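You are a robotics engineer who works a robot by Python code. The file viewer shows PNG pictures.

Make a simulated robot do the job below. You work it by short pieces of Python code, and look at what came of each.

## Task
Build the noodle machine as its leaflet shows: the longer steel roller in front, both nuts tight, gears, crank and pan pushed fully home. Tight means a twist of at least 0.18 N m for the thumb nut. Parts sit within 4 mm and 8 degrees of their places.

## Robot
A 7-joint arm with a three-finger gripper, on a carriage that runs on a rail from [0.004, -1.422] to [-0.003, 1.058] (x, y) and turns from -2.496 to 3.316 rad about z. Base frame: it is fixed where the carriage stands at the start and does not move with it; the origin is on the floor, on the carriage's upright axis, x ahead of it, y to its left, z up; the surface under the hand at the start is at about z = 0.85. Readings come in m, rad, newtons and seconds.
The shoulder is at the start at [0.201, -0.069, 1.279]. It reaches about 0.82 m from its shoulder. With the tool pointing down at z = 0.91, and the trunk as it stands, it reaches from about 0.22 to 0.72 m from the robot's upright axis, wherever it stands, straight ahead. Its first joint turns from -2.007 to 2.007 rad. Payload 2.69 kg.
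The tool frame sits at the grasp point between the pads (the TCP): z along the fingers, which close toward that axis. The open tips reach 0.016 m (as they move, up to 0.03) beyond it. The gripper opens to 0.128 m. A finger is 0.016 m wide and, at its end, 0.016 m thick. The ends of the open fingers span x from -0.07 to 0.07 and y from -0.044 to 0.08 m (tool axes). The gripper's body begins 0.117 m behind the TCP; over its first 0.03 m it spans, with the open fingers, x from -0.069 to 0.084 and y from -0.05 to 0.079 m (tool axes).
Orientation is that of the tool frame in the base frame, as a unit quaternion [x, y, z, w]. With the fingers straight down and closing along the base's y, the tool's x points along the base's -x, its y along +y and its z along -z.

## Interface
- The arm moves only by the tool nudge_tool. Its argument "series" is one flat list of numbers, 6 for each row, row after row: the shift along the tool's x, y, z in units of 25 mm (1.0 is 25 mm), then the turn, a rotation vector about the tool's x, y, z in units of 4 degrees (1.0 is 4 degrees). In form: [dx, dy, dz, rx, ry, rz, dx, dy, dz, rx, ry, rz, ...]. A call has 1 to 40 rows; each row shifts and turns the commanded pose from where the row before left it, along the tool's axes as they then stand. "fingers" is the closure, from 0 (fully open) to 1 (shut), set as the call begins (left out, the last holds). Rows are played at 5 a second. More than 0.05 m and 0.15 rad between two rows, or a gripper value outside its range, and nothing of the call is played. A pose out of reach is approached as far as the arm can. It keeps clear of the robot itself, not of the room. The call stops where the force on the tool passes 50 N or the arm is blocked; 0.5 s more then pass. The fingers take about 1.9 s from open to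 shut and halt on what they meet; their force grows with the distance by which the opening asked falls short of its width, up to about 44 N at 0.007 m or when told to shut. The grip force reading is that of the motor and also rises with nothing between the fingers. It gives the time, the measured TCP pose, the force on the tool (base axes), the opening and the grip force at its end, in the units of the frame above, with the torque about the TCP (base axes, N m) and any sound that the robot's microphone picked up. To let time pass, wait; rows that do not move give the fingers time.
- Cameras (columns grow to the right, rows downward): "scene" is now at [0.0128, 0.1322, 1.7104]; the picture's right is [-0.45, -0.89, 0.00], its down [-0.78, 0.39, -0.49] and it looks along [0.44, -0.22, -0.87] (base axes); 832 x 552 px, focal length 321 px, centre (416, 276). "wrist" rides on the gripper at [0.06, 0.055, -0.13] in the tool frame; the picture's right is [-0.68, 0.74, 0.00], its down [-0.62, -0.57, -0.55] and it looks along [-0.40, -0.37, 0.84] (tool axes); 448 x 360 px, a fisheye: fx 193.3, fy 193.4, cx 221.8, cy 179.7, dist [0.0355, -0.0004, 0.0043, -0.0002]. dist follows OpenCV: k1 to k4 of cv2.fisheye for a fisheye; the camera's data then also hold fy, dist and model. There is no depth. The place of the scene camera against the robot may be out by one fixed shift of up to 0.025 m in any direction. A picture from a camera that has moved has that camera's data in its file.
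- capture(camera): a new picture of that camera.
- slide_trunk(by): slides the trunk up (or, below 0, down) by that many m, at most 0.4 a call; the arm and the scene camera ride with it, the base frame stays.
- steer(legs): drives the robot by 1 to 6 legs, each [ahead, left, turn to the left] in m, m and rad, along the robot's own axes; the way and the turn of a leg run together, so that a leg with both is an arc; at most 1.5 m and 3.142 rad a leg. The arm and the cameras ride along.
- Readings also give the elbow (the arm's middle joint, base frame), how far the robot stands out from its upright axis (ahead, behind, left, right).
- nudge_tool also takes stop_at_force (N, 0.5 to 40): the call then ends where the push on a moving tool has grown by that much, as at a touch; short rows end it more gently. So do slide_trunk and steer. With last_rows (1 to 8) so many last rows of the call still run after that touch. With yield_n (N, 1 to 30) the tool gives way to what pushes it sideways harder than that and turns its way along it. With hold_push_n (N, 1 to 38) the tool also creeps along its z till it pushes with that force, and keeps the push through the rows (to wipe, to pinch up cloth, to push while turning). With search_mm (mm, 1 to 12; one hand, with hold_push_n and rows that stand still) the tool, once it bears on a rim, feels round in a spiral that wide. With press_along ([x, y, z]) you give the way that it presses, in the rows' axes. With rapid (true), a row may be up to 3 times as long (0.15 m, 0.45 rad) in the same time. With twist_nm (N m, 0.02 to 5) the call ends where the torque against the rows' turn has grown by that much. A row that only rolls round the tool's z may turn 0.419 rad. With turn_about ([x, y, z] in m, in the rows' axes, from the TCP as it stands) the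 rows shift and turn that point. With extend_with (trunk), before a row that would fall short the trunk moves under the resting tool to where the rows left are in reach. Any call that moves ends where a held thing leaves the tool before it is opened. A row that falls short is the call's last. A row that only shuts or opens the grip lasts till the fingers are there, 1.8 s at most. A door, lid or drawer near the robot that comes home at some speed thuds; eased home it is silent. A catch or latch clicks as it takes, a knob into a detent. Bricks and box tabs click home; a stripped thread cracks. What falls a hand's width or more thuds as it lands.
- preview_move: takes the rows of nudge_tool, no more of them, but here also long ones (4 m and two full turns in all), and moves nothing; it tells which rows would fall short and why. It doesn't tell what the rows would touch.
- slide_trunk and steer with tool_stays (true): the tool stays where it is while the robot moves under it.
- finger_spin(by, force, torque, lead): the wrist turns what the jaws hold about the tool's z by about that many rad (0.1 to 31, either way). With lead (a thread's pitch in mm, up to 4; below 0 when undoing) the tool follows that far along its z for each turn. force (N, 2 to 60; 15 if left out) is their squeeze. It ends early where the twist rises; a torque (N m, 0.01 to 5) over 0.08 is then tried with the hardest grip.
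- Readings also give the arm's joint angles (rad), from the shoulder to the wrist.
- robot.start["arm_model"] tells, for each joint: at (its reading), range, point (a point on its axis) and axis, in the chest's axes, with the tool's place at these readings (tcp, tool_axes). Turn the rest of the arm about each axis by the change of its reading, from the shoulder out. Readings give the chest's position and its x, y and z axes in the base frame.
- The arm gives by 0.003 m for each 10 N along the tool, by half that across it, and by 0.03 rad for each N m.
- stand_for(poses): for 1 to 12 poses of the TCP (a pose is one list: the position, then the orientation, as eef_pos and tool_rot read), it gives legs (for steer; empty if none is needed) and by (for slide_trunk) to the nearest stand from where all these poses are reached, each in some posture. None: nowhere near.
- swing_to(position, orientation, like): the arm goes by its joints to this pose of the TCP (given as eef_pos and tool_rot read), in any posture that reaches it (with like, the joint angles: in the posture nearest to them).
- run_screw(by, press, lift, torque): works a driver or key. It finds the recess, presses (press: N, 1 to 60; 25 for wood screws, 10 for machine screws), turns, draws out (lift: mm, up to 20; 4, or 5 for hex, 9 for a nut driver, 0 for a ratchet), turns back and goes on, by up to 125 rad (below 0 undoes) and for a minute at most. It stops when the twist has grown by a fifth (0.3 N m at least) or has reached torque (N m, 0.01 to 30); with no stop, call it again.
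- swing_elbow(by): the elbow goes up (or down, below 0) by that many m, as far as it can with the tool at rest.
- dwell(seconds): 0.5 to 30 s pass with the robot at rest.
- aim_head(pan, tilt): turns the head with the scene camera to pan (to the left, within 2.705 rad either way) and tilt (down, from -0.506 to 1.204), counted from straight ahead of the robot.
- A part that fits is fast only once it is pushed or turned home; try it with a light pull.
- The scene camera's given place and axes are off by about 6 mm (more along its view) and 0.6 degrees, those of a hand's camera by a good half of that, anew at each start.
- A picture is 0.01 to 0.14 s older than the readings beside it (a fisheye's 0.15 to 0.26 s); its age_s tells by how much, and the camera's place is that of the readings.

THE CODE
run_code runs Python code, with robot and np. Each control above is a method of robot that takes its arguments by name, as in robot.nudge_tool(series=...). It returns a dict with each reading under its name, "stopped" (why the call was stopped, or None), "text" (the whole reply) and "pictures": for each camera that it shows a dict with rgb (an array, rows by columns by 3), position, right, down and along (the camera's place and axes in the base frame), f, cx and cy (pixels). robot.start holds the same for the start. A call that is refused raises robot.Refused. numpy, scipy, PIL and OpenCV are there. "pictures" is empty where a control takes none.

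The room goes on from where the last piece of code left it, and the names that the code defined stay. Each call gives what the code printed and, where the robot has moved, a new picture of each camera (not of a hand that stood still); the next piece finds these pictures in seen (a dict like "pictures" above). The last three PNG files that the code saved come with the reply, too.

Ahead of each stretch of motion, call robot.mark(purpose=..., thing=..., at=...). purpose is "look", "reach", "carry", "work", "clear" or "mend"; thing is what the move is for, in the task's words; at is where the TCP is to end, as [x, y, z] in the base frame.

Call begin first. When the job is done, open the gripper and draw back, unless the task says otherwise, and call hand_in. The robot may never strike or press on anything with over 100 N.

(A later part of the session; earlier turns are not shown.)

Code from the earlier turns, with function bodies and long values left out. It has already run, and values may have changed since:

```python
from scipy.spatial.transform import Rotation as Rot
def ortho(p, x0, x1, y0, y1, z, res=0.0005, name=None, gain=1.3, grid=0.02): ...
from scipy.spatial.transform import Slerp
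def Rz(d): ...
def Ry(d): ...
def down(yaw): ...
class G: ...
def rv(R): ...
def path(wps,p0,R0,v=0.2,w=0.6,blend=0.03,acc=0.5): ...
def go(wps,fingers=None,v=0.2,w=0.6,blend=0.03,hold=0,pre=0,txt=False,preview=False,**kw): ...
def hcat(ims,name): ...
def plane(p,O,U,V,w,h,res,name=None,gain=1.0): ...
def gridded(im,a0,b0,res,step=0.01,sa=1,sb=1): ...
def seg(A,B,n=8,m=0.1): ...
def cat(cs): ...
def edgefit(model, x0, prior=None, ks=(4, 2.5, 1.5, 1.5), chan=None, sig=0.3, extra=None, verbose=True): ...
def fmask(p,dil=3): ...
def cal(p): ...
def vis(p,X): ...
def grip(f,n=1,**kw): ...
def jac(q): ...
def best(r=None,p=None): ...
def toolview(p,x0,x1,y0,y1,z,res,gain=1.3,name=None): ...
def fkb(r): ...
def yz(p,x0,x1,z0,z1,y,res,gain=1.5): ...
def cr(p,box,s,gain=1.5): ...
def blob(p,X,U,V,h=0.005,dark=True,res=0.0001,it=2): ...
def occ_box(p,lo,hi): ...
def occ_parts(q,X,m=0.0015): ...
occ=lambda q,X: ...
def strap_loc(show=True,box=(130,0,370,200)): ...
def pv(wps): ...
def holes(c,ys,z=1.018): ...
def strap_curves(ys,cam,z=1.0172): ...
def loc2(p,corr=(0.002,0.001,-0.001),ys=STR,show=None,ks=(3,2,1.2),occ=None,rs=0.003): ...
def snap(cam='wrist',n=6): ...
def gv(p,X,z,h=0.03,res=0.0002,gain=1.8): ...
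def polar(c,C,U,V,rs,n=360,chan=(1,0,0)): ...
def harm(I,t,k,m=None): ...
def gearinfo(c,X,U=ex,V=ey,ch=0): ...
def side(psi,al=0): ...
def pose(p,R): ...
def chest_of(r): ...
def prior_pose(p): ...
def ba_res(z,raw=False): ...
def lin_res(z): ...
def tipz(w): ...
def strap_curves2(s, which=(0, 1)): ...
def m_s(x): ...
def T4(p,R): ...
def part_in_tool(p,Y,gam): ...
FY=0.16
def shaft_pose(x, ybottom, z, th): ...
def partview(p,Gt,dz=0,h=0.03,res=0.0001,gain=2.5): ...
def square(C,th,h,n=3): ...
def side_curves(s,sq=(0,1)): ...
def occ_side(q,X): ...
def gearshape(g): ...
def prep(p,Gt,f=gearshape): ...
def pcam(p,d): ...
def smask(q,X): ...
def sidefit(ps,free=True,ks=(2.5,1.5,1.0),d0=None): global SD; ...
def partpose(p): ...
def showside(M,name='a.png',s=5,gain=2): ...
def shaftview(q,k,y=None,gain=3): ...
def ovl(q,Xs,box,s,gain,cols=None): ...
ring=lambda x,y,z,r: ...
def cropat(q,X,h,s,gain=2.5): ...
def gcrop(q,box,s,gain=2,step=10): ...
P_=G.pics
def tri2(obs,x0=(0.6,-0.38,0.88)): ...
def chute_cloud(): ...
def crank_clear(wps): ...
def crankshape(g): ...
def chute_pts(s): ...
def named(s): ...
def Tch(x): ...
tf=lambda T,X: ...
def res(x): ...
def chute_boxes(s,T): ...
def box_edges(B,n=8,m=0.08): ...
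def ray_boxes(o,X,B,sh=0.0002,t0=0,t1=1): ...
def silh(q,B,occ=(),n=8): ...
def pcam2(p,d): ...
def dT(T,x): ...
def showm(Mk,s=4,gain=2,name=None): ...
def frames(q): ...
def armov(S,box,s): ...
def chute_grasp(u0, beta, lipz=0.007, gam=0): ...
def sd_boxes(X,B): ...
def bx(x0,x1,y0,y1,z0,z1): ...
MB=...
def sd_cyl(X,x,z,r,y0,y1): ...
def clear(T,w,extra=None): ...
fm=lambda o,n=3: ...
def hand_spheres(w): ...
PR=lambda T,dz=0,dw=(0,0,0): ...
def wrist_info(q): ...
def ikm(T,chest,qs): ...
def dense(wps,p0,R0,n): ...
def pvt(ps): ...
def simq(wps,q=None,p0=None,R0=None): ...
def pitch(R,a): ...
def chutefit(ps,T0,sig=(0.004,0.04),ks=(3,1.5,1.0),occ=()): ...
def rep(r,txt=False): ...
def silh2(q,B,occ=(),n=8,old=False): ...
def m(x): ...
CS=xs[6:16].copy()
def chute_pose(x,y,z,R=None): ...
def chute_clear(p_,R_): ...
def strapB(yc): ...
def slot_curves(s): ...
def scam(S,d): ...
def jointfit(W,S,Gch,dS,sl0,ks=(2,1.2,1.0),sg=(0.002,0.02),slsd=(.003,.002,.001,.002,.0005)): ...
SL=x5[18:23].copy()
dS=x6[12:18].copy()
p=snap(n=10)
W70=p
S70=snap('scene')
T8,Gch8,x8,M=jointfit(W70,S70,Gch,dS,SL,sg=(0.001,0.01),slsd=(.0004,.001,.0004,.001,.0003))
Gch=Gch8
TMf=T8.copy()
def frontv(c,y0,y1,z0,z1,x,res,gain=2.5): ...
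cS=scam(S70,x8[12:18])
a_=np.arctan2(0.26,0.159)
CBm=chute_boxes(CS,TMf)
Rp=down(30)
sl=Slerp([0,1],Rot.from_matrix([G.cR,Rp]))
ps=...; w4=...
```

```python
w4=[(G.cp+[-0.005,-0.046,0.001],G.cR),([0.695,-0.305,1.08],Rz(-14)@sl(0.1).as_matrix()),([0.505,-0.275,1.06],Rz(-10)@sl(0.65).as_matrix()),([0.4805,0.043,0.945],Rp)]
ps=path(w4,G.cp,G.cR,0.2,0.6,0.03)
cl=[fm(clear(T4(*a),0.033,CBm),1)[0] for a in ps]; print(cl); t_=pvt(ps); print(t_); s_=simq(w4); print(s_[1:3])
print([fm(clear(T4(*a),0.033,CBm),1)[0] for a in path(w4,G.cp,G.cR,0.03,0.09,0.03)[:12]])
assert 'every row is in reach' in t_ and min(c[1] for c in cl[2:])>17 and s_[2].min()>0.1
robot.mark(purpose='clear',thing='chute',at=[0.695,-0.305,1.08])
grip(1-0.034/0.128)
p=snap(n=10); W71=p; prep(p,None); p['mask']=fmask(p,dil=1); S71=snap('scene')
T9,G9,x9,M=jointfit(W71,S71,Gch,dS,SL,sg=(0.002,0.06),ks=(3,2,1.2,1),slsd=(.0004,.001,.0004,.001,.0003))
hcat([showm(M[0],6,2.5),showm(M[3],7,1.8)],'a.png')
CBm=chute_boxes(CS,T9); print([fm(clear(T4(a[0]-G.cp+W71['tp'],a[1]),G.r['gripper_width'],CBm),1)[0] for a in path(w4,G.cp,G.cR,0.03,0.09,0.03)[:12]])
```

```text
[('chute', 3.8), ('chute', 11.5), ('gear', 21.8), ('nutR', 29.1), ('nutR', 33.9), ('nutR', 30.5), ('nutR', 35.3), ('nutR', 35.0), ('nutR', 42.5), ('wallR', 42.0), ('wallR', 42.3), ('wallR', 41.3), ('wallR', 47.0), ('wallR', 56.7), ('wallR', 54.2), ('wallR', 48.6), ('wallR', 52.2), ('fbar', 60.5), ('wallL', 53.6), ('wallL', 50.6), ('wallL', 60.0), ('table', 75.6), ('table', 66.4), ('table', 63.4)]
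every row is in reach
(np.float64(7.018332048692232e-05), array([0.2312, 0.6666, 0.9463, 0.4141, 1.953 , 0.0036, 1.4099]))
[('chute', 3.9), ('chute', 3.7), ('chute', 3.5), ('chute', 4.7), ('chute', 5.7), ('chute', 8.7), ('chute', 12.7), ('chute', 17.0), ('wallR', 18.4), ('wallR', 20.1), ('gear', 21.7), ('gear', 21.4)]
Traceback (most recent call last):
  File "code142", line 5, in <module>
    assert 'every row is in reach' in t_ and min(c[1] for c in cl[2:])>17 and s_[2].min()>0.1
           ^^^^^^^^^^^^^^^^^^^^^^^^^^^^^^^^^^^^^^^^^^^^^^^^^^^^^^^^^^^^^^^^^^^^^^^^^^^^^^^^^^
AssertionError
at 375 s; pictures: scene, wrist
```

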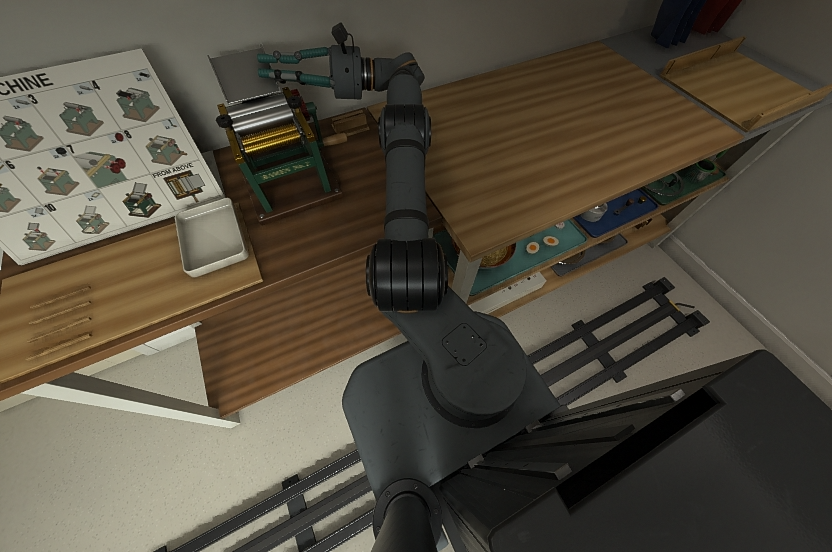

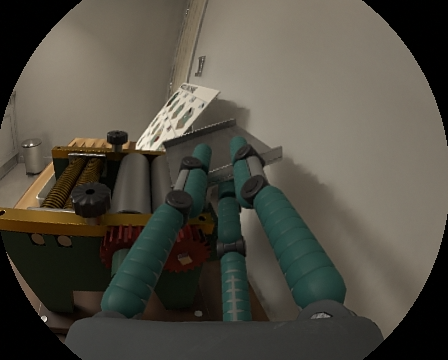

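```python
print(s_[0][::2].round(2))
for x2,y2,f2,rz2,f3,rz3 in ((0.70,-0.295,0.2,-14,0.8,-10),(0.69,-0.295,0.25,-20,0.85,-10),(0.68,-0.29,0.25,-10,0.85,-5),(0.68,-0.29,0.3,-25,0.85,-10)):
    w4=[(G.cp+[-0.005,-0.046,0.001],G.cR),([x2,y2,1.08],Rz(rz2)@sl(f2).as_matrix()),([0.505,-0.265,1.06],Rz(rz3)@sl(f3).as_matrix()),([0.4805,0.043,0.945],Rp)]
    ps=path(w4,G.cp,G.cR,0.2,0.6,0.03); cl=[fm(clear(T4(*a),0.033,CBm),1)[0] for a in ps]; print(len(ps),cl[:3],min(cl[3:],key=lambda c:c[1]),pvt(ps)[:60],simq(w4)[1:3])
```

```text
[[-0.21  0.67  1.35  0.48  0.91  2.14 -0.39]
 [-0.32  0.92  1.3   0.5   0.76  2.27 -0.48]
 [-0.57  1.32  1.19  0.53  0.53  2.41 -0.64]
 [-0.57  1.33  1.14  0.45  0.18  2.66 -0.91]
 [-0.57  1.32  1.    0.56 -0.2   2.86 -1.27]
 [-0.59  1.31  0.83  0.75 -0.4   2.83 -1.47]
 [-0.67  1.36  0.69  0.85 -0.53  2.75 -1.57]
 [-0.91  1.51  0.63  0.87 -0.55  2.59 -1.54]
 [-1.29  1.66  0.68  0.81 -0.46  2.34 -1.31]
 [-1.56  1.68  0.73  0.76 -0.46  2.14 -1.09]
 [-1.7   1.57  0.8   0.71 -0.53  2.02 -0.92]
 [-1.72  1.36  0.88  0.64 -0.63  1.98 -0.81]]
26 [('chute', 3.8), ('chute', 9.8), ('gear', 21.1)] ('nutR', 21.6) every row is in reach (np.float64(6.535013556172798e-05), array([0.2978, 0.8054, 0.8556, 0.3451, 1.9526, 0.0809, 1.4955]))
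27 [('chute', 3.8), ('chute', 10.1), ('gear', 20.4)] ('nutR', 17.9) every row is in reach (np.float64(6.805401539878386e-05), array([0.3177, 0.8467, 0.829 , 0.4083, 1.9528, 0.1809, 1.5205]))
27 [('chute', 3.8), ('chute', 9.6), ('gear', 19.2)] ('nutR', 16.2) every row is in reach (np.float64(6.930775293738785e-05), array([0.3586, 0.9173, 0.8004, 0.2669, 1.9525, 0.    , 1.4398]))
27 [('chute', 3.8), ('chute', 10.5), ('wallR', 19.5)] ('nutR', 13.5) every row is in reach (np.float64(7.126051742398176e-05), array([0.3212, 0.8512, 0.8259, 0.4087, 1.9531, 0.2535, 1.5298]))
at 375 s; pictures: scene, wrist
```

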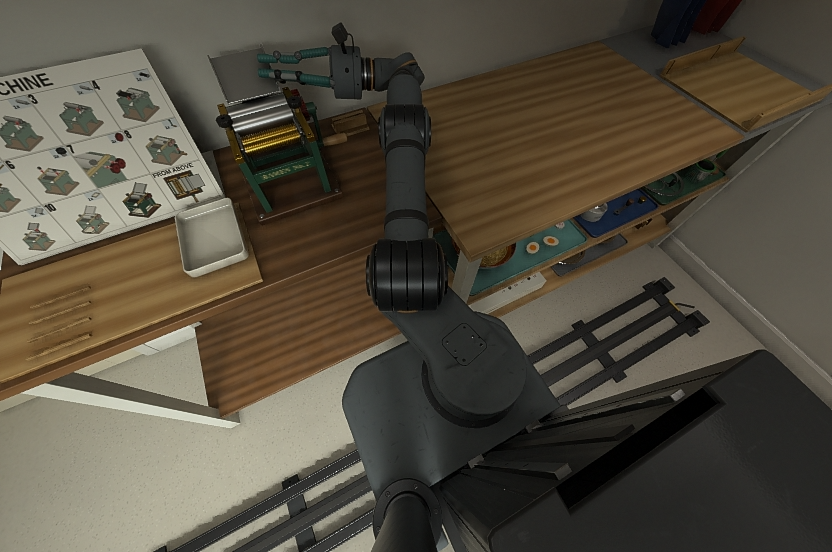

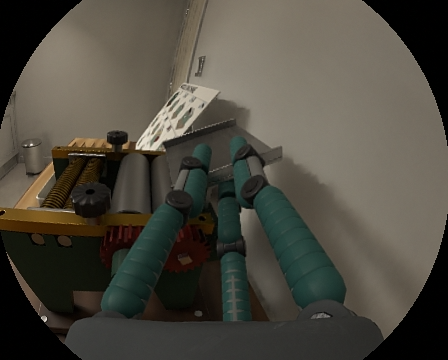

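```python
robot.mark(purpose='clear',thing='chute',at=[0.69,-0.305,1.085])
grip(1-0.034/0.128)
p=snap(n=10); W71=p; prep(p,None); p['mask']=fmask(p,dil=1); S71=snap('scene')
T9,G9,x9,M=jointfit(W71,S71,Gch,dS,SL,sg=(0.002,0.06),ks=(3,2,1.2,1),slsd=(.0004,.001,.0004,.001,.0003))
hcat([showm(M[0],6,2.5),showm(M[3],7,1.8)],'a.png')
G.cp,G.cR=W71['tp'].copy(),W71['tR'].copy()
w4=[(G.cp+[-0.004,-0.048,0.001],G.cR),([0.69,-0.305,1.085],Rz(-20)@sl(0.25).as_matrix()),([0.505,-0.265,1.06],Rz(-10)@sl(0.85).as_matrix()),([0.4805,0.043,0.945],Rp)]
CBm=chute_boxes(CS,T9); print([fm(clear(T4(*a),G.r['gripper_width'],CBm),1)[0] for a in path(w4,G.cp,G.cR,0.03,0.09,0.02)[:14]])
ps=path(w4,G.cp,G.cR,0.2,0.6,0.02); cl=[fm(clear(T4(*a),0.034,CBm),1)[0] for a in ps]; print(len(ps),min(cl[3:],key=lambda c:c[1]),pvt(ps)[:60],simq(w4)[1:3])
```

```text
t=376.0 pos [ 0.7751 -0.2158  1.0565] fk [ 0.7754 -0.2147  1.0543] cmd [ 0.7734 -0.2148  1.0576] dR [-0.11 -0.06  0.3 ] F [-0.9, -0.7, 0.5] T [-0.01, 0.01, 0.01] w 0.0345 ff 0.0 stop None
   extra {'mean force': [-0.17, -0.14, 0.16], "joints allow a turn about the tool's z of": [3.491, -2.793]}
pic 104 wrist 9
pic 105 scene 8
n [44, 37, 3, 53, 35] med|r| [0.17, 0.21, 0.09, 0.13, 0.19]
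tool d [-0.6 -0.2  1.7 -2.4  1.9 -2.3] chute d [-0.2  1.4  0.7 -6.8 42.1 13.3] sd [0.2 0.4 0.1 1.7 2.9 2.6] scene [-17.7  -1.7  -2.8  -8.5   1.    1.3]
slot [ 779.8 -153.6    5.6   63.1 1000.2] [0.3 1.  0.4 1.  0.3]
tongue bottom [ 780.3 -153.7  974.6] rot deg [-0.19  2.5   0.73]
[('chute', 4.0), ('chute', 3.9), ('chute', 4.0), ('chute', 4.6), ('chute', 5.9), ('chute', 9.2), ('chute', 13.0), ('chute', 16.8), ('wallR', 18.7), ('wallR', 19.5), ('wallR', 20.4), ('wallR', 21.4), ('gear', 22.2), ('gear', 21.6)]
27 ('gear', 24.7) every row is in reach (np.float64(8.734822226903848e-05), array([0.3177, 0.8467, 0.8289, 0.3844, 1.9524, 0.1556, 1.5185]))
at 376 s; pictures: scene, wrist, a.png
```

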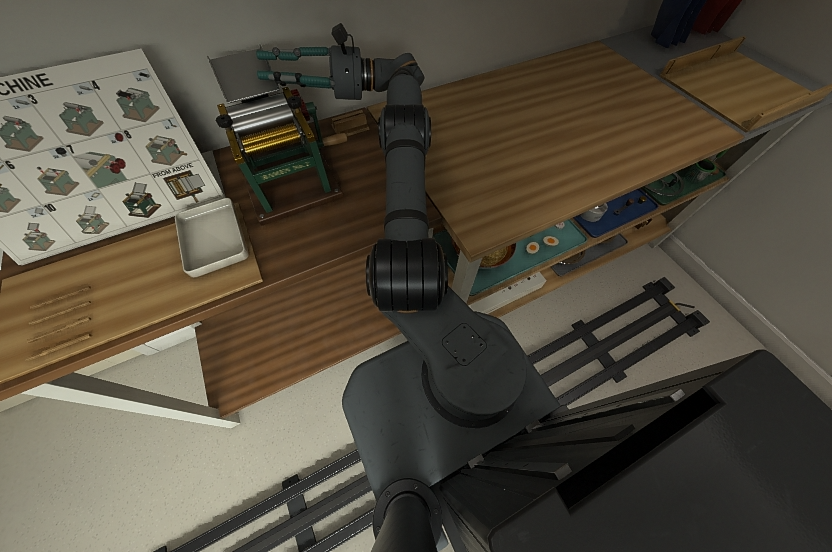

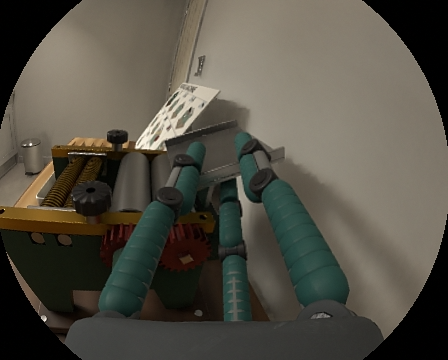

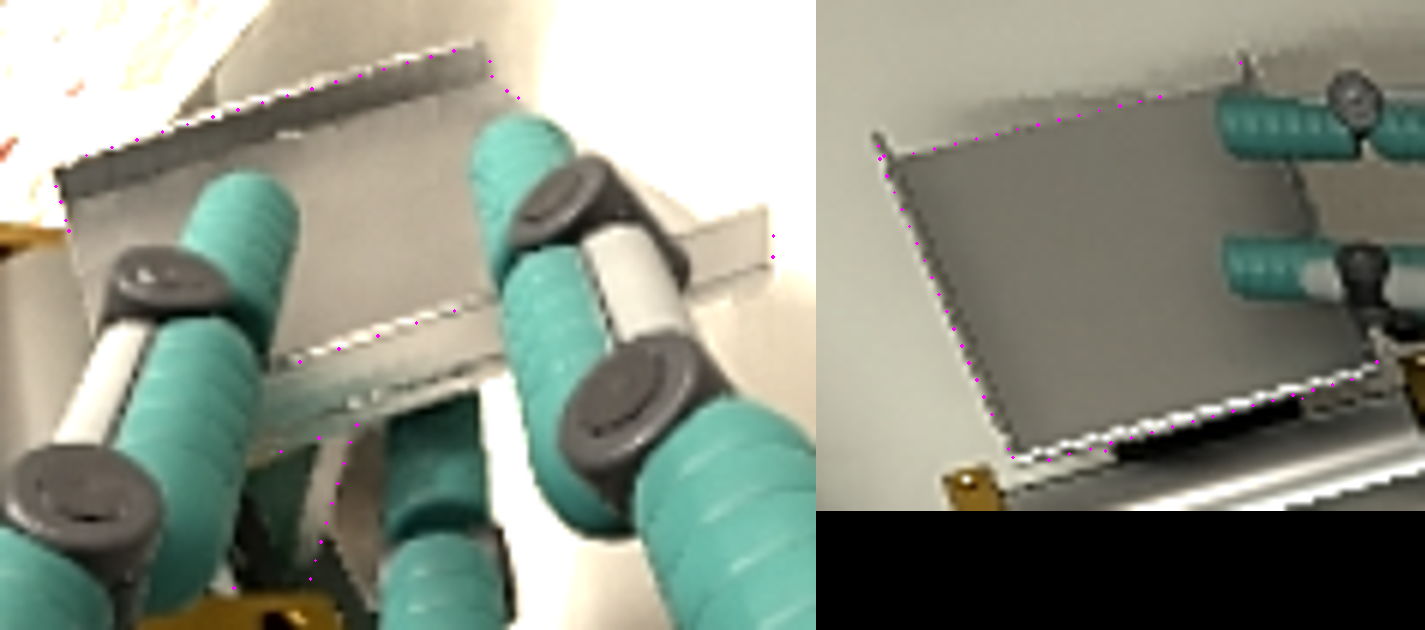

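```python
robot.mark(purpose='reach',thing='pan',at=[0.4805,0.043,0.895])
go(w4,blend=0.02,hold=2,txt=True)
p=snap(n=10); W72=p; prep(p,None); p['mask']=fmask(p,dil=1); S72=snap('scene'); print(p['tp'])
hcat([ortho(cal(p),0.46,0.68,-0.04,0.125,z,0.00025,None,1.3,0.01) for z in (0.884,0.858)],'a.png')
cropat(S72,[0.72,-0.15,1.0],70,7,1.8).save('b.png')
```

```text
t=381.9 pos [0.4786 0.0451 0.9462] fk [0.4789 0.0431 0.9446] cmd [0.4805 0.043  0.945 ] dR [-0.05 -0.25 -0.09] F [-0.3, 0.9, 0.6] T [-0.01, 0.02, 0.0] w 0.0345 ff 0.1 stop None
time: 381.9
eef_pos: [0.4786, 0.0451, 0.9462]
tool_rot: [-0.258, 0.966, -0.001, 0.002]
ft_force: [-0.3, 0.9, 0.6]
mean force: [0.24, 0.14, -0.31]
torque: [-0.01, 0.02, 0.0]
gripper_width: 0.0345
finger_force: 0.1
joint angles: [-1.473, 1.058, 0.661, 1.079, -0.51, 1.677, -0.613]
elbow: [0.2622, -0.0542, 1.2317]
joints allow a turn about the tool's z of: [4.014, -2.618]
trunk travel left (down, up): [-0.642, 0.348]
robot x, y, heading: [0.0004, -0.2906, -0.002]
stands out: [0.546, 0.218, 1.56, 1.341]
chest position: [0.0008, -0.2915, 1.026]
chest axes: [[1.0, 0.0012, 0.0], [-0.0012, 1.0, 0.0], [0.0, 0.0, 1.0]]
head pan, tilt: [-0.464, 1.054]
pic 106 wrist 9
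pic 107 scene 8
[0.4785 0.0434 0.9454]
at 382 s; pictures: scene, wrist, a.png, b.png
```

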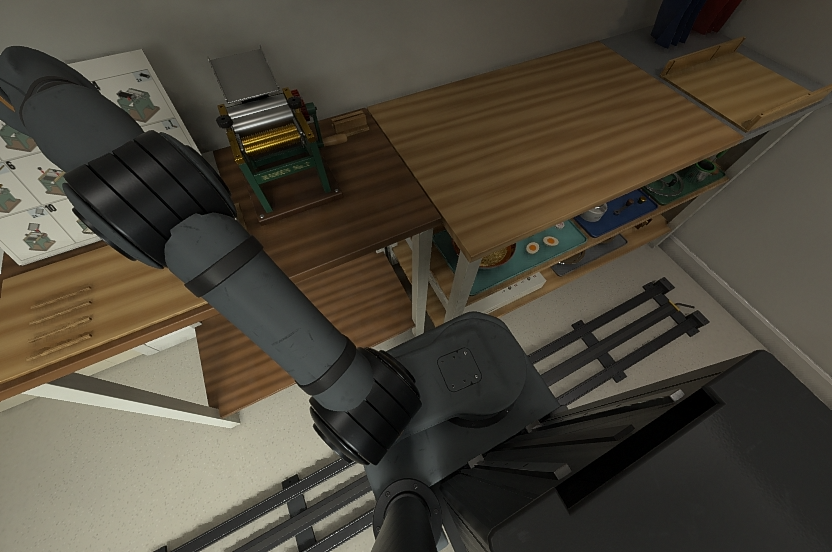

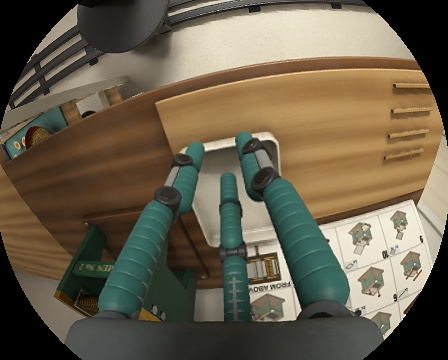

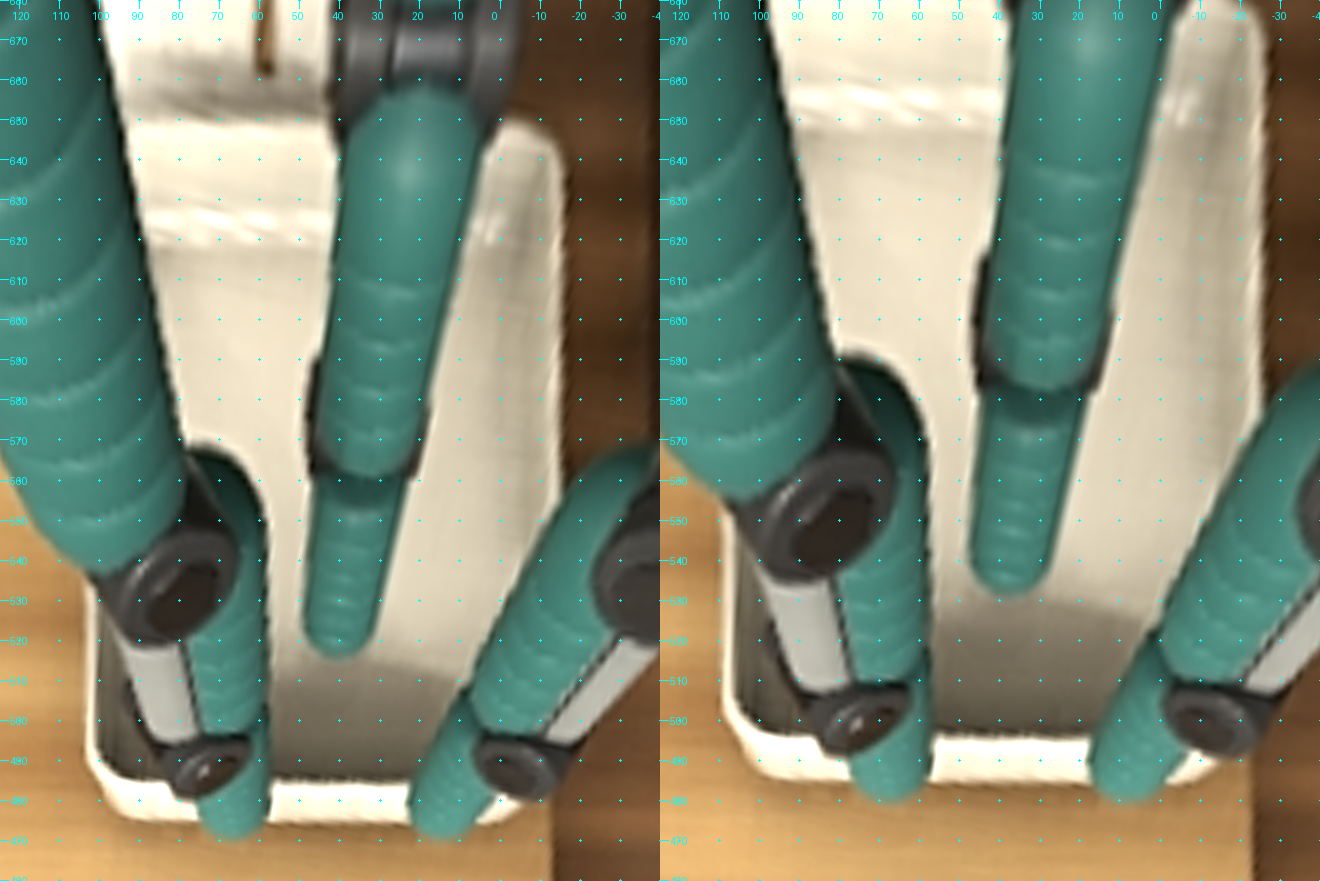

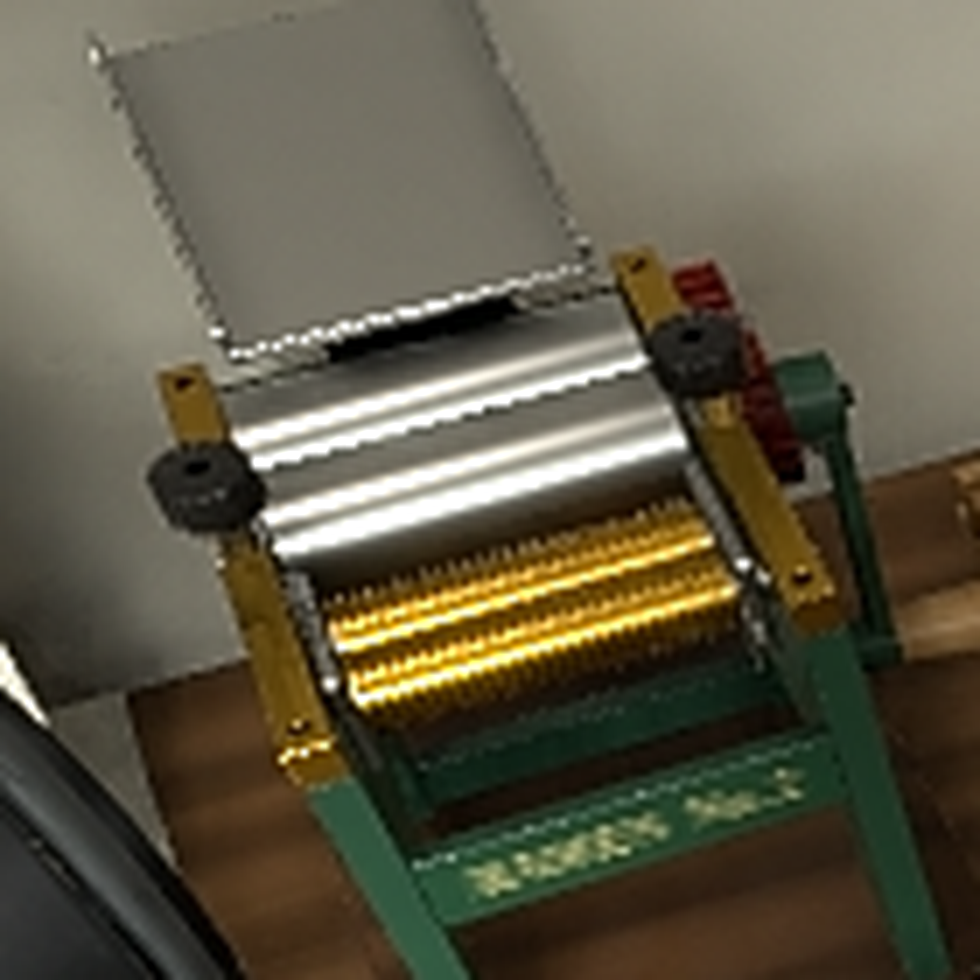

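```python
def pan_curves(T,s,cam):
    L,W,t=s; cs=[]; o=tf(np.linalg.inv(T),cam)
    # rim edges that are silhouettes from this camera: the edge of each wall's top that faces away from it
    for sg in (-1,1):
        y=sg*W/2 if sg*o[1]<W/2 else sg*(W/2-t); cs.append(seg(tf(T,[-L/2+.014,y,0]),tf(T,[L/2-.014,y,0]),20,0))
        x=sg*L/2 if sg*o[0]<L/2 else sg*(L/2-t); cs.append(seg(tf(T,[x,-W/2+.014,0]),tf(T,[x,W/2-.014,0]),14,0))
    return cat(cs)
ids=[39,45,47,48,51,54,55,73,74,106]
def m(x):
    T=T4(x[:3],Rz(np.degrees(x[3]))); o=[]
    for k,i in enumerate(ids):
        c=pcam2(P_[i],x[7+6*k:13+6*k]); X,Tn=pan_curves(T,x[4:7],c['position']); o.append((c,X,Tn,vis(c,X)&~ray_boxes(c['position'],X,[MB['wallL'],MB['nutL']],sh=-0.002)))
    return o
x,sd=edgefit(m,[0.5665,0.0435,0.8835,0,0.17,0.12,0.003]+[0]*6*len(ids),[.003,.003,.003,.02,.003,.003,.001]+([.001]*3+[.002]*3)*(len(ids)-1)+[.0004]*3+[.001]*3,ks=(2.5,1.5,1))
print((x[:7]*1000).round(1),(sd[:7]*1000).round(1),(x[-6:]*1000).round(1)); M=m(x); hcat([showm(M[k],4,1.2) for k in (3,7,9)],'a.png')
TPan=T4(x[:3],Rz(np.degrees(x[3]))); PS=x[4:7].copy()
g=tf(TPan,[-PS[0]/2+PS[2]/2-0.0032,0,0]); print(g)
assert abs(g[0]-0.480)<0.002 and abs(g[1]-0.0435)<0.002
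G.cp,G.cR=W72['tp'].copy(),W72['tR'].copy(); Rp=down(30+np.degrees(x[3]))
go([([g[0],g[1],0.922],Rp),([g[0],g[1],0.894],Rp)],v=0.08,blend=0.008,hold=2)
p=snap(n=8); W73=p; prep(p,None); p['mask']=fmask(p,dil=1); print(p['tp'])
ortho(cal(p),0.46,0.68,-0.04,0.125,TPan[2,3],0.00025,'b.png',1.3,0.01)
```

```text
n [4, 40, 41, 27, 9, 34, 39, 67, 60, 22] med|r| [0.07, 0.08, 0.1, 0.09, 0.32, 0.04, 0.06, 0.08, 0.09, 0.11]
[569.1  43.6 880.7  -2.5 170.6 120.6   2.4] [0.4 0.3 0.6 1.1 0.8 0.6 0.4] [ 0.4 -0.3  0.1 -0.2  0.   0.1]
[0.4818 0.0438 0.8807]
t=383.7 pos [0.4846 0.0427 0.8933] fk [0.4841 0.0434 0.8907] cmd [0.4818 0.0438 0.894 ] dR [ 0.06 -0.22  0.05] F [0.5, -0.5, -0.2] T [0.0, 0.01, 0.01] w 0.0345 ff 0.1 stop None
   extra {'mean force': [-0.04, -0.2, 0.02], "joints allow a turn about the tool's z of": [3.491, -2.618]}
pic 108 wrist 8
[0.4838 0.0429 0.8915]
at 384 s; pictures: scene, wrist, a.png, b.png
```

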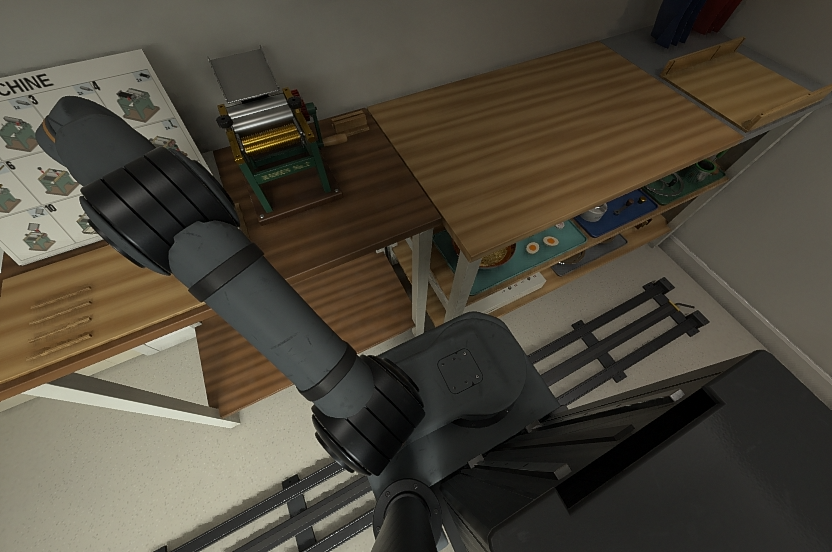

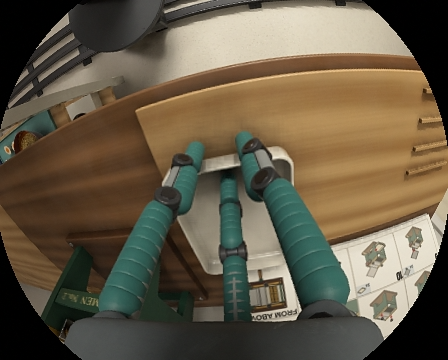

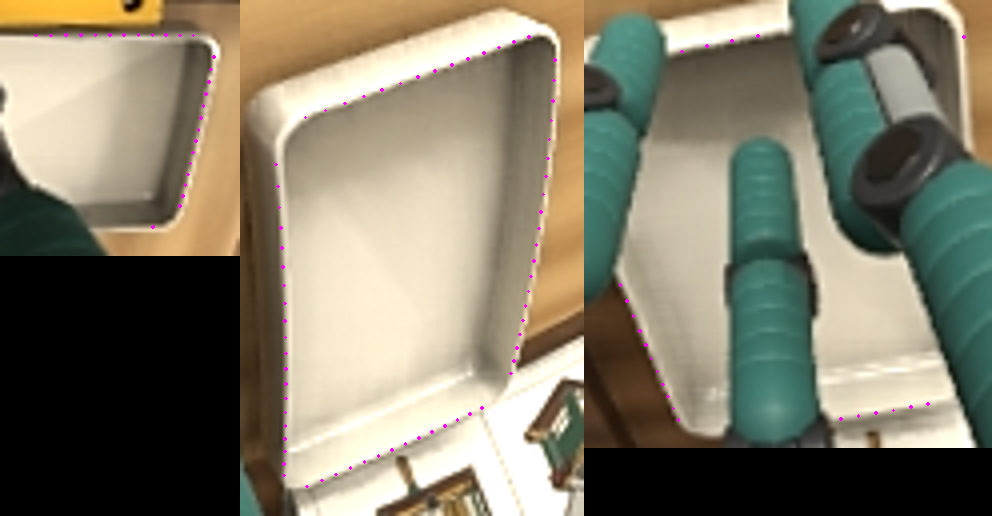

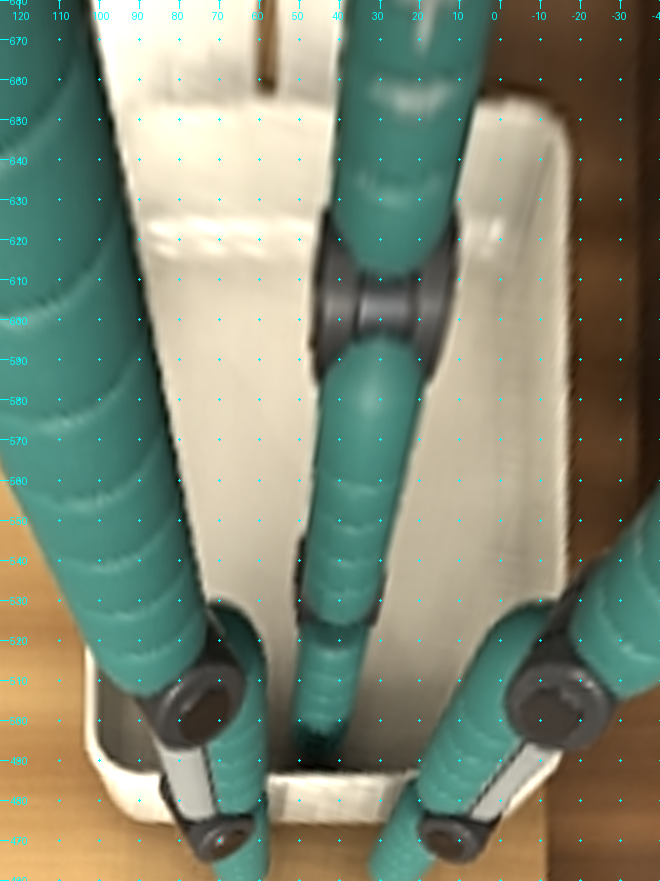

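```python
grip(1.0)
p=snap(n=8); W74=p; prep(p,None); p['mask']=fmask(p,dil=1); print(p['tp'])
def panfit(q,T0,sig=(0.003,0.003,0.0005,0.003,0.02,0.02),ks=(3,1.5,1),occ=()):
    def m(x):
        c=cal(q); X,Tn=pan_curves(dT(T0,x)@T4([PS[0]/2,0,0],np.eye(3)),PS,c['position']); return [(c,X,Tn,vis(c,X)&~ray_boxes(c['position'],X,occ,sh=-0.002))]
    x,sd=edgefit(m,[0]*6,sig,ks=ks); T=dT(T0,x); print('pan front rim',(T[:3,3]*1000).round(1),'rot',np.degrees(rv(T[:3,:3])).round(2),'sd',(sd[:3]*1000).round(1),np.degrees(sd[3:]).round(2)); return T,m(x)
TP0=TPan@T4([-PS[0]/2,0,0],np.eye(3))   # pan frame: origin at the front rim's outer edge, middle
TP1,M=panfit(p,T4([0.002,0,0],np.eye(3))@TP0); showm(M[0],6,1.3,'a.png')
Gp=np.linalg.inv(T4(p['tp'],p['tR']))@TP1; HP=0.0245
def pan_pose(xf,y,zb,yaw=0,pit=0):
    T=T4([xf,y,zb+HP],Rz(FY+yaw)@Ry(-pit))@np.linalg.inv(Gp); return T[:3,3],T[:3,:3]
Xp=box_edges([(np.array([PS[0]/2,0,-HP/2]),np.eye(3),np.array([PS[0]/2,PS[1]/2,HP/2+0.003]))],n=30,m=0)[0]; Xp[:,2]=np.clip(Xp[:,2],-HP,0)
def pan_clear(p_,R_): return dict(zip(MB,sd_boxes(tf(T4(p_,R_)@Gp,Xp),MB.values()).min(1)))
G.cp,G.cR=p['tp'].copy(),p['tR'].copy()
w5=[(G.cp+[-0.005,0,0.025],G.cR),pan_pose(0.385,0.0,0.887,pit=1),pan_pose(0.378,-0.154,0.882,pit=1),pan_pose(0.395,-0.154,0.877,pit=1)]
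ps=path(w5,G.cp,G.cR,0.15,0.5,0.03)
for a in ps: print(a[0].round(3),fm(pan_clear(*a),3))
print(pvt(ps+[pan_pose(0.545,-0.154,0.868)]))
```

```text
t=384.8 pos [0.4847 0.0427 0.8932] fk [0.4841 0.0438 0.8907] cmd [0.4818 0.0438 0.894 ] dR [ 0.09 -0.33 -0.06] F [0.2, 0.0, -0.3] T [0.01, -0.05, -0.06] w 0.0082 ff 43.0 stop None
   extra {'mean force': [-0.08, 0.09, -0.12], "joints allow a turn about the tool's z of": [3.491, -2.618]}
pic 109 wrist 2
[0.4839 0.0432 0.8915]
n [28] med|r| [0.12]
pan front rim [486.2  47.  880.5] rot [ 0.01 -0.07 -0.37] sd [0.2 0.2 0.3] [0.17 0.12 0.13]
[0.482 0.043 0.901] [('table', 16.3), ('leaflet', 30.4), ('base', 40.6)]
[0.47  0.039 0.917] [('table', 32.5), ('base', 39.2), ('leaflet', 49.6)]
[0.443 0.026 0.919] [('base', 29.5), ('table', 34.2), ('wallL', 45.6)]
[0.417 0.013 0.92 ] [('base', 22.7), ('wallL', 33.3), ('table', 35.8)]
[ 0.394 -0.002  0.922] [('base', 21.8), ('wallL', 24.4), ('table', 37.2)]
[ 0.382 -0.024  0.922] [('base', 24.8), ('wallL', 27.0), ('table', 37.3)]
[ 0.38  -0.052  0.921] [('base', 25.1), ('wallL', 29.1), ('table', 36.4)]
[ 0.379 -0.082  0.92 ] [('base', 25.0), ('wallL', 30.5), ('table', 35.5)]
[ 0.378 -0.111  0.919] [('base', 25.0), ('wallL', 31.9), ('table', 34.5)]
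[ 0.376 -0.14   0.918] [('base', 25.2), ('wallL', 33.3), ('table', 33.6)]
[ 0.383 -0.158  0.915] [('base', 18.5), ('wallR', 26.0), ('wallL', 26.4)]
[ 0.393 -0.158  0.912] [('base', 13.0), ('wallR', 17.1), ('wallL', 17.4)]
every row is in reach
at 385 s; pictures: scene, wrist, a.png
```

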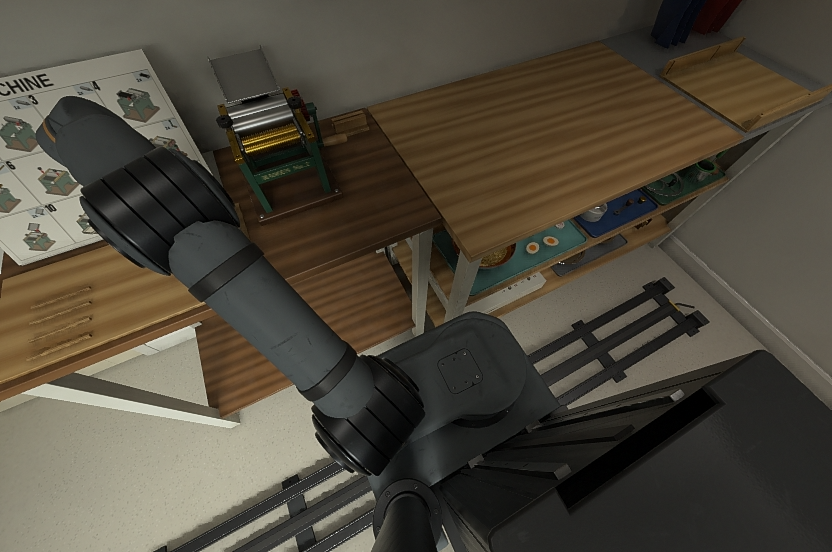

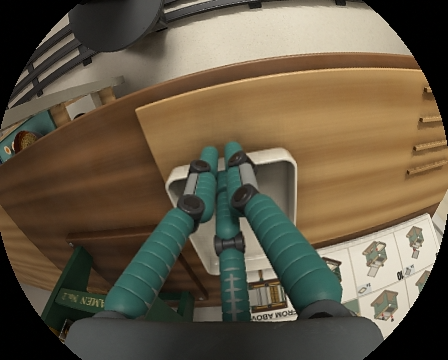

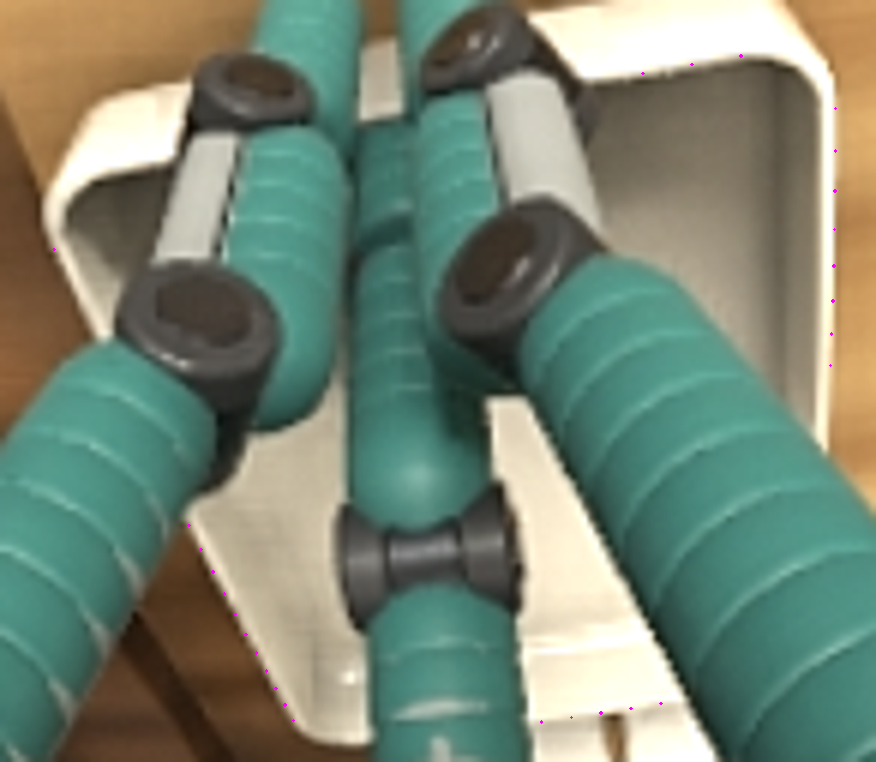

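```python
robot.mark(purpose='carry',thing='pan',at=[float(v) for v in pan_pose(0.545,-0.154,0.868)[0]])
go(w5,v=0.15,w=0.5,blend=0.03,hold=2)
p=snap(n=10); W75=p; prep(p,None); p['mask']=fmask(p,dil=1); S75=snap('scene'); print(p['tp'])
def front_curves():
    W=lambda y,z,x=0.5832: np.array([x-(y+0.1536)*0.0027,y+(x-0.678)*0.0027,z]); cs=[]
    for y in (-0.0767,-0.0907,-0.2166,-0.2306): cs+=[seg(W(y,0.869),W(y,0.947),10),seg(W(y,0.975),W(y,1.005),4)]
    return cat(cs)
def frontfit(W,Gp,ks=(2.5,1.5,1),sg=(0.002,0.002,0.0007,0.01,0.03,0.02)):
    def m(x):
        c=pcam(W,x[:6]); Tt=T4(W['tp0']+x[:3],Rot.from_rotvec(x[3:6]).as_matrix()@W['tR0']); T=dT(Tt@Gp,x[6:12]); Tc=T@T4([PS[0]/2,0,0],np.eye(3))
        X,Tn=pan_curves(Tc,PS,c['position']); PB=[(tf(Tc,[0,0,-HP/2]),Tc[:3,:3],np.array([PS[0]/2,PS[1]/2,HP/2]))]; X2,Tn2=front_curves()
        return [(c,X,Tn,vis(c,X)&~ray_boxes(c['position'],X,[MB['wallL'],MB['wallR'],MB['fbar'],MB['rollers']],sh=-0.001)),(c,X2,Tn2,vis(c,X2)&~ray_boxes(c['position'],X2,PB,sh=-0.002))]
    x,sd=edgefit(m,[0]*12,[.0012]*3+[.002]*3+list(sg),ks=ks)
    W['tp']=W['tp0']+x[:3]; W['tR']=Rot.from_rotvec(x[3:6]).as_matrix()@W['tR0']; Tt=T4(W['tp'],W['tR']); T=dT(Tt@Gp,x[6:12])
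    print('tool d',(x[:6]*1000).round(1),'pan d',(x[6:]*1000).round(1),'sd',(sd[6:]*1000).round(1)); print('front rim',(T[:3,3]*1000).round(1),'rear rim',(tf(T,[PS[0],0,0])*1000).round(1),'rot',np.degrees(rv(T[:3,:3])).round(2))
    return T,np.linalg.inv(Tt)@T,m(x)
TP2,Gp2,M=frontfit(p,Gp); hcat([showm(M[0],5,1.3),showm(M[1],5,2.5)],'a.png')
```

```text
t=387.8 pos [ 0.3941 -0.1579  0.9121] fk [ 0.3937 -0.1586  0.9119] cmd [ 0.3925 -0.1579  0.9124] dR [-0.12  0.38  0.47] F [-0.7, 0.1, -1.9] T [0.0, 0.11, -0.03] w 0.0077 ff 43.6 stop None
   extra {'mean force': [0.22, 0.22, -1.32], "joints allow a turn about the tool's z of": [3.84, -2.094]}
pic 110 wrist 6
pic 111 scene 8
[ 0.3936 -0.1586  0.9124]
n [28, 17] med|r| [0.08, 0.22]
tool d [ 0.1  0.   0.   0.1 -0.   0. ] pan d [-0.1 -0.  -0.1  0.5  3.4  3.3] sd [0.4 0.3 0.3 8.8 2.2 2.4]
front rim [ 395.9 -154.6  901.3] rear rim [ 566.5 -152.1  902.6] rot [-0.04 -0.43  0.85]
at 388 s; pictures: scene, wrist, a.png
```

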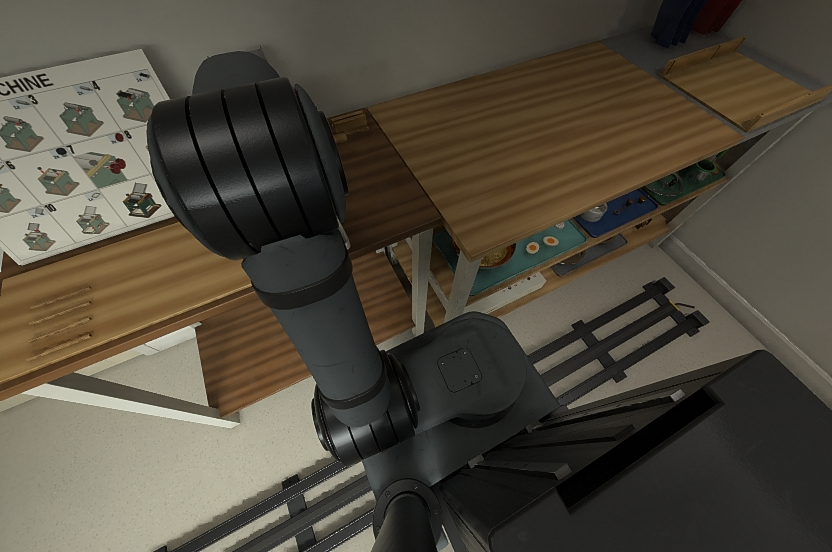

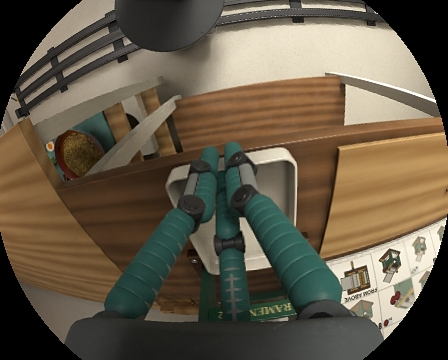

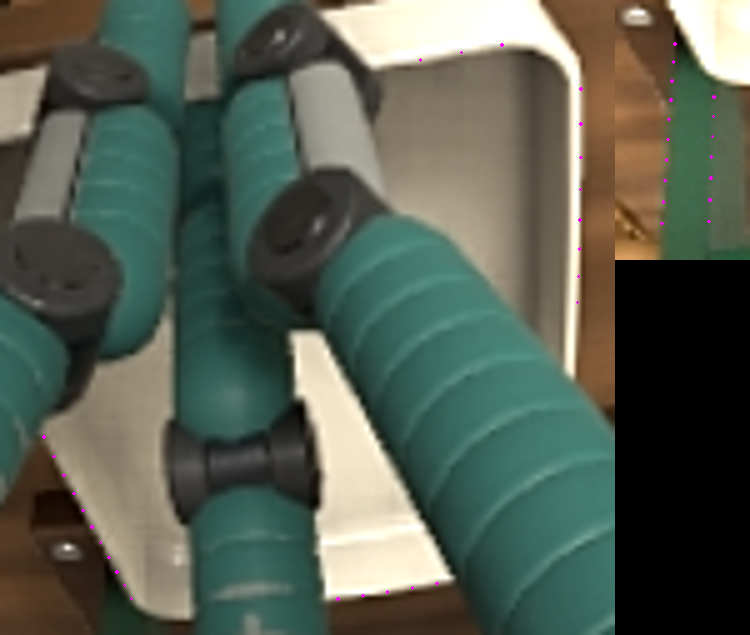

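```python
Gp=Gp2; G.cp,G.cR=W75['tp'].copy(),W75['tR'].copy()
yc=lambda x: -0.15365+(x-0.678)*0.0027
for xf in (0.535,0.54,0.545): print(xf,fm(clear(T4(*pan_pose(xf,yc(xf),0.867)),0.008),4),fm(clear(T4(*pan_pose(xf,yc(xf),0.867)),0.024),3))
r=go([pan_pose(0.406,yc(0.406),0.8755),pan_pose(0.44,yc(0.44),0.874)],v=0.03,blend=0.004,stop_at_force=5,hold=1)
p=snap(n=10); W76=p; prep(p,None); p['mask']=fmask(p,dil=1); print(p['tp'])
TP3,Gp3,M=frontfit(p,Gp,sg=(0.0005,0.0005,0.0005,0.005,0.01,0.005)); hcat([showm(M[0],5,1.3),showm(M[1],5,2.5)],'a.png')
```

```text
0.535 [('fbar', 15.4), ('base', 17.9), ('table', 23.4), ('rollers', 26.1)] [('fbar', 9.9), ('base', 10.3), ('table', 21.5)]
0.54 [('fbar', 10.6), ('base', 13.8), ('rollers', 21.3), ('table', 23.4)] [('fbar', 4.9), ('base', 6.8), ('rollers', 21.3)]
0.545 [('fbar', 5.8), ('base', 10.2), ('rollers', 16.5), ('wallR', 20.1)] [('fbar', 0.1), ('base', 4.4), ('rollers', 16.5)]
t=390.1 pos [ 0.4383 -0.158   0.9113] fk [ 0.4383 -0.1577  0.909 ] cmd [ 0.4377 -0.1582  0.9096] dR [-0.   -0.28  0.19] F [-0.3, -0.4, -1.5] T [-0.01, 0.09, -0.03] w 0.0077 ff 43.4 stop None
   extra {"joints allow a turn about the tool's z of": [3.84, -2.094]}
pic 112 wrist 3
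[ 0.4382 -0.1582  0.91  ]
n [27, 12] med|r| [0.09, 0.13]
tool d [ 0.1  0.  -0.   0.2 -0.1  0.1] pan d [ 0.  -0.1  0.2 -0.3  1.8  2.6] sd [0.2 0.2 0.3 4.6 2.2 2.4]
front rim [ 440.6 -154.4  899.2] rear rim [ 611.2 -152.9  899.5] rot [-0.01 -0.09  0.51]
at 390 s; pictures: scene, wrist, a.png
```

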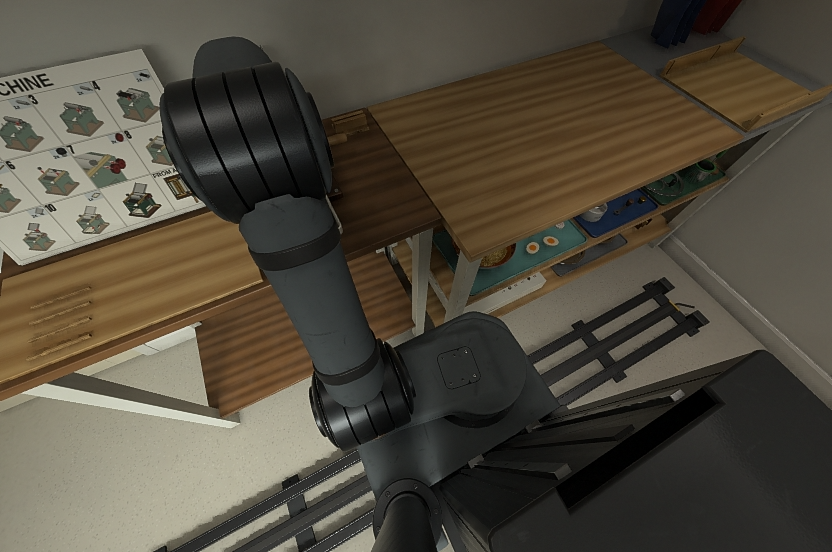

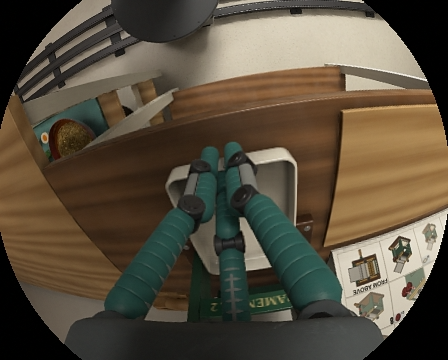

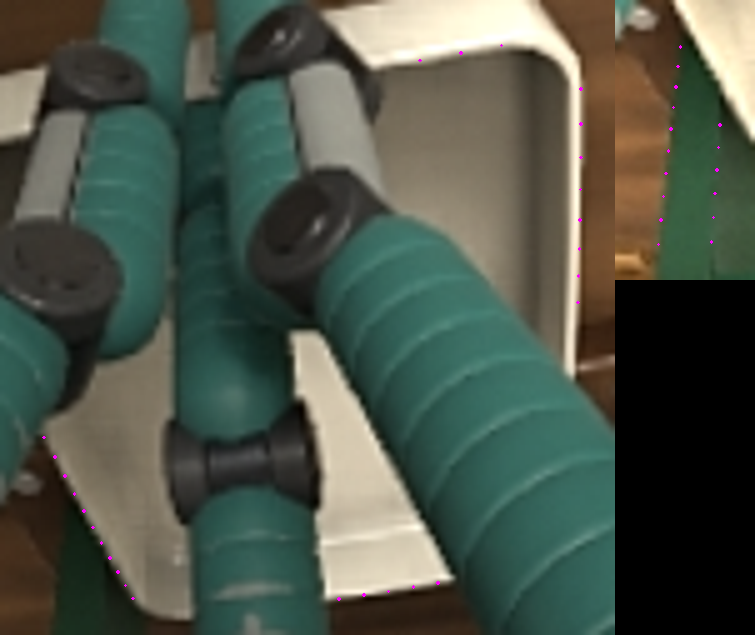

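```python
Gp=Gp3; G.cp,G.cR=W76['tp'].copy(),W76['tR'].copy()
r=go([pan_pose(0.527,yc(0.527),0.872)],v=0.08)
r=go([pan_pose(0.533,yc(0.533),0.8645)],v=0.012,stop_at_force=2.5,hold=2)
p=snap(n=10); W77=p; prep(p,None); p['mask']=fmask(p,dil=1); print(p['tp'])
TP4,Gp4,M=frontfit(p,Gp,sg=(0.0005,0.0005,0.0005,0.005,0.01,0.005)); hcat([showm(M[0],5,1.3),showm(M[1],5,2.5)],'a.png')
ortho(cal(p),0.5,0.78,-0.25,-0.06,0.8915,0.0003,'b.png',1.8,0.02)
```

```text
t=392.0 pos [ 0.5261 -0.159   0.9076] fk [ 0.5258 -0.1584  0.9071] cmd [ 0.5247 -0.1578  0.9073] dR [ 0.18 -0.01 -0.13] F [-0.3, -1.2, -1.1] T [-0.02, 0.07, -0.01] w 0.0077 ff 43.3 stop None
   extra {"joints allow a turn about the tool's z of": [4.014, -2.094]}
t=393.8 pos [ 0.5321 -0.1586  0.9021] fk [ 0.5305 -0.1575  0.9012] cmd [ 0.5307 -0.1578  0.8998] dR [-0.04 -0.07 -0.25] F [1.1, -0.1, 1.1] T [-0.02, 0.05, -0.02] w 0.0077 ff 43.3 stop stopped in row 6: the force on the tool changed by as much as was asked; the commanded pose now lies on the row's line, as far along as the tool got
   extra {"joints allow a turn about the tool's z of": [4.014, -2.094], 'stopped in row 6': "the force on the tool changed by as much as was asked; the commanded pose now lies on the row's line, as far along as the tool got"}
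pic 113 wrist 6
[ 0.5307 -0.1581  0.9015]
n [19, 22] med|r| [0.1, 0.14]
tool d [-0.1 -0.4  0.  -0.4 -0.   0.4] pan d [-0.1  0.  -0.1 -0.3 -5.  -1.9] sd [0.3 0.2 0.4 4.8 5.2 3.1]
front rim [ 532.9 -154.8  890.6] rear rim [ 703.5 -155.1  891.7] rot [-0.06 -0.4  -0.09]
at 394 s; pictures: scene, wrist, a.png, b.png
```

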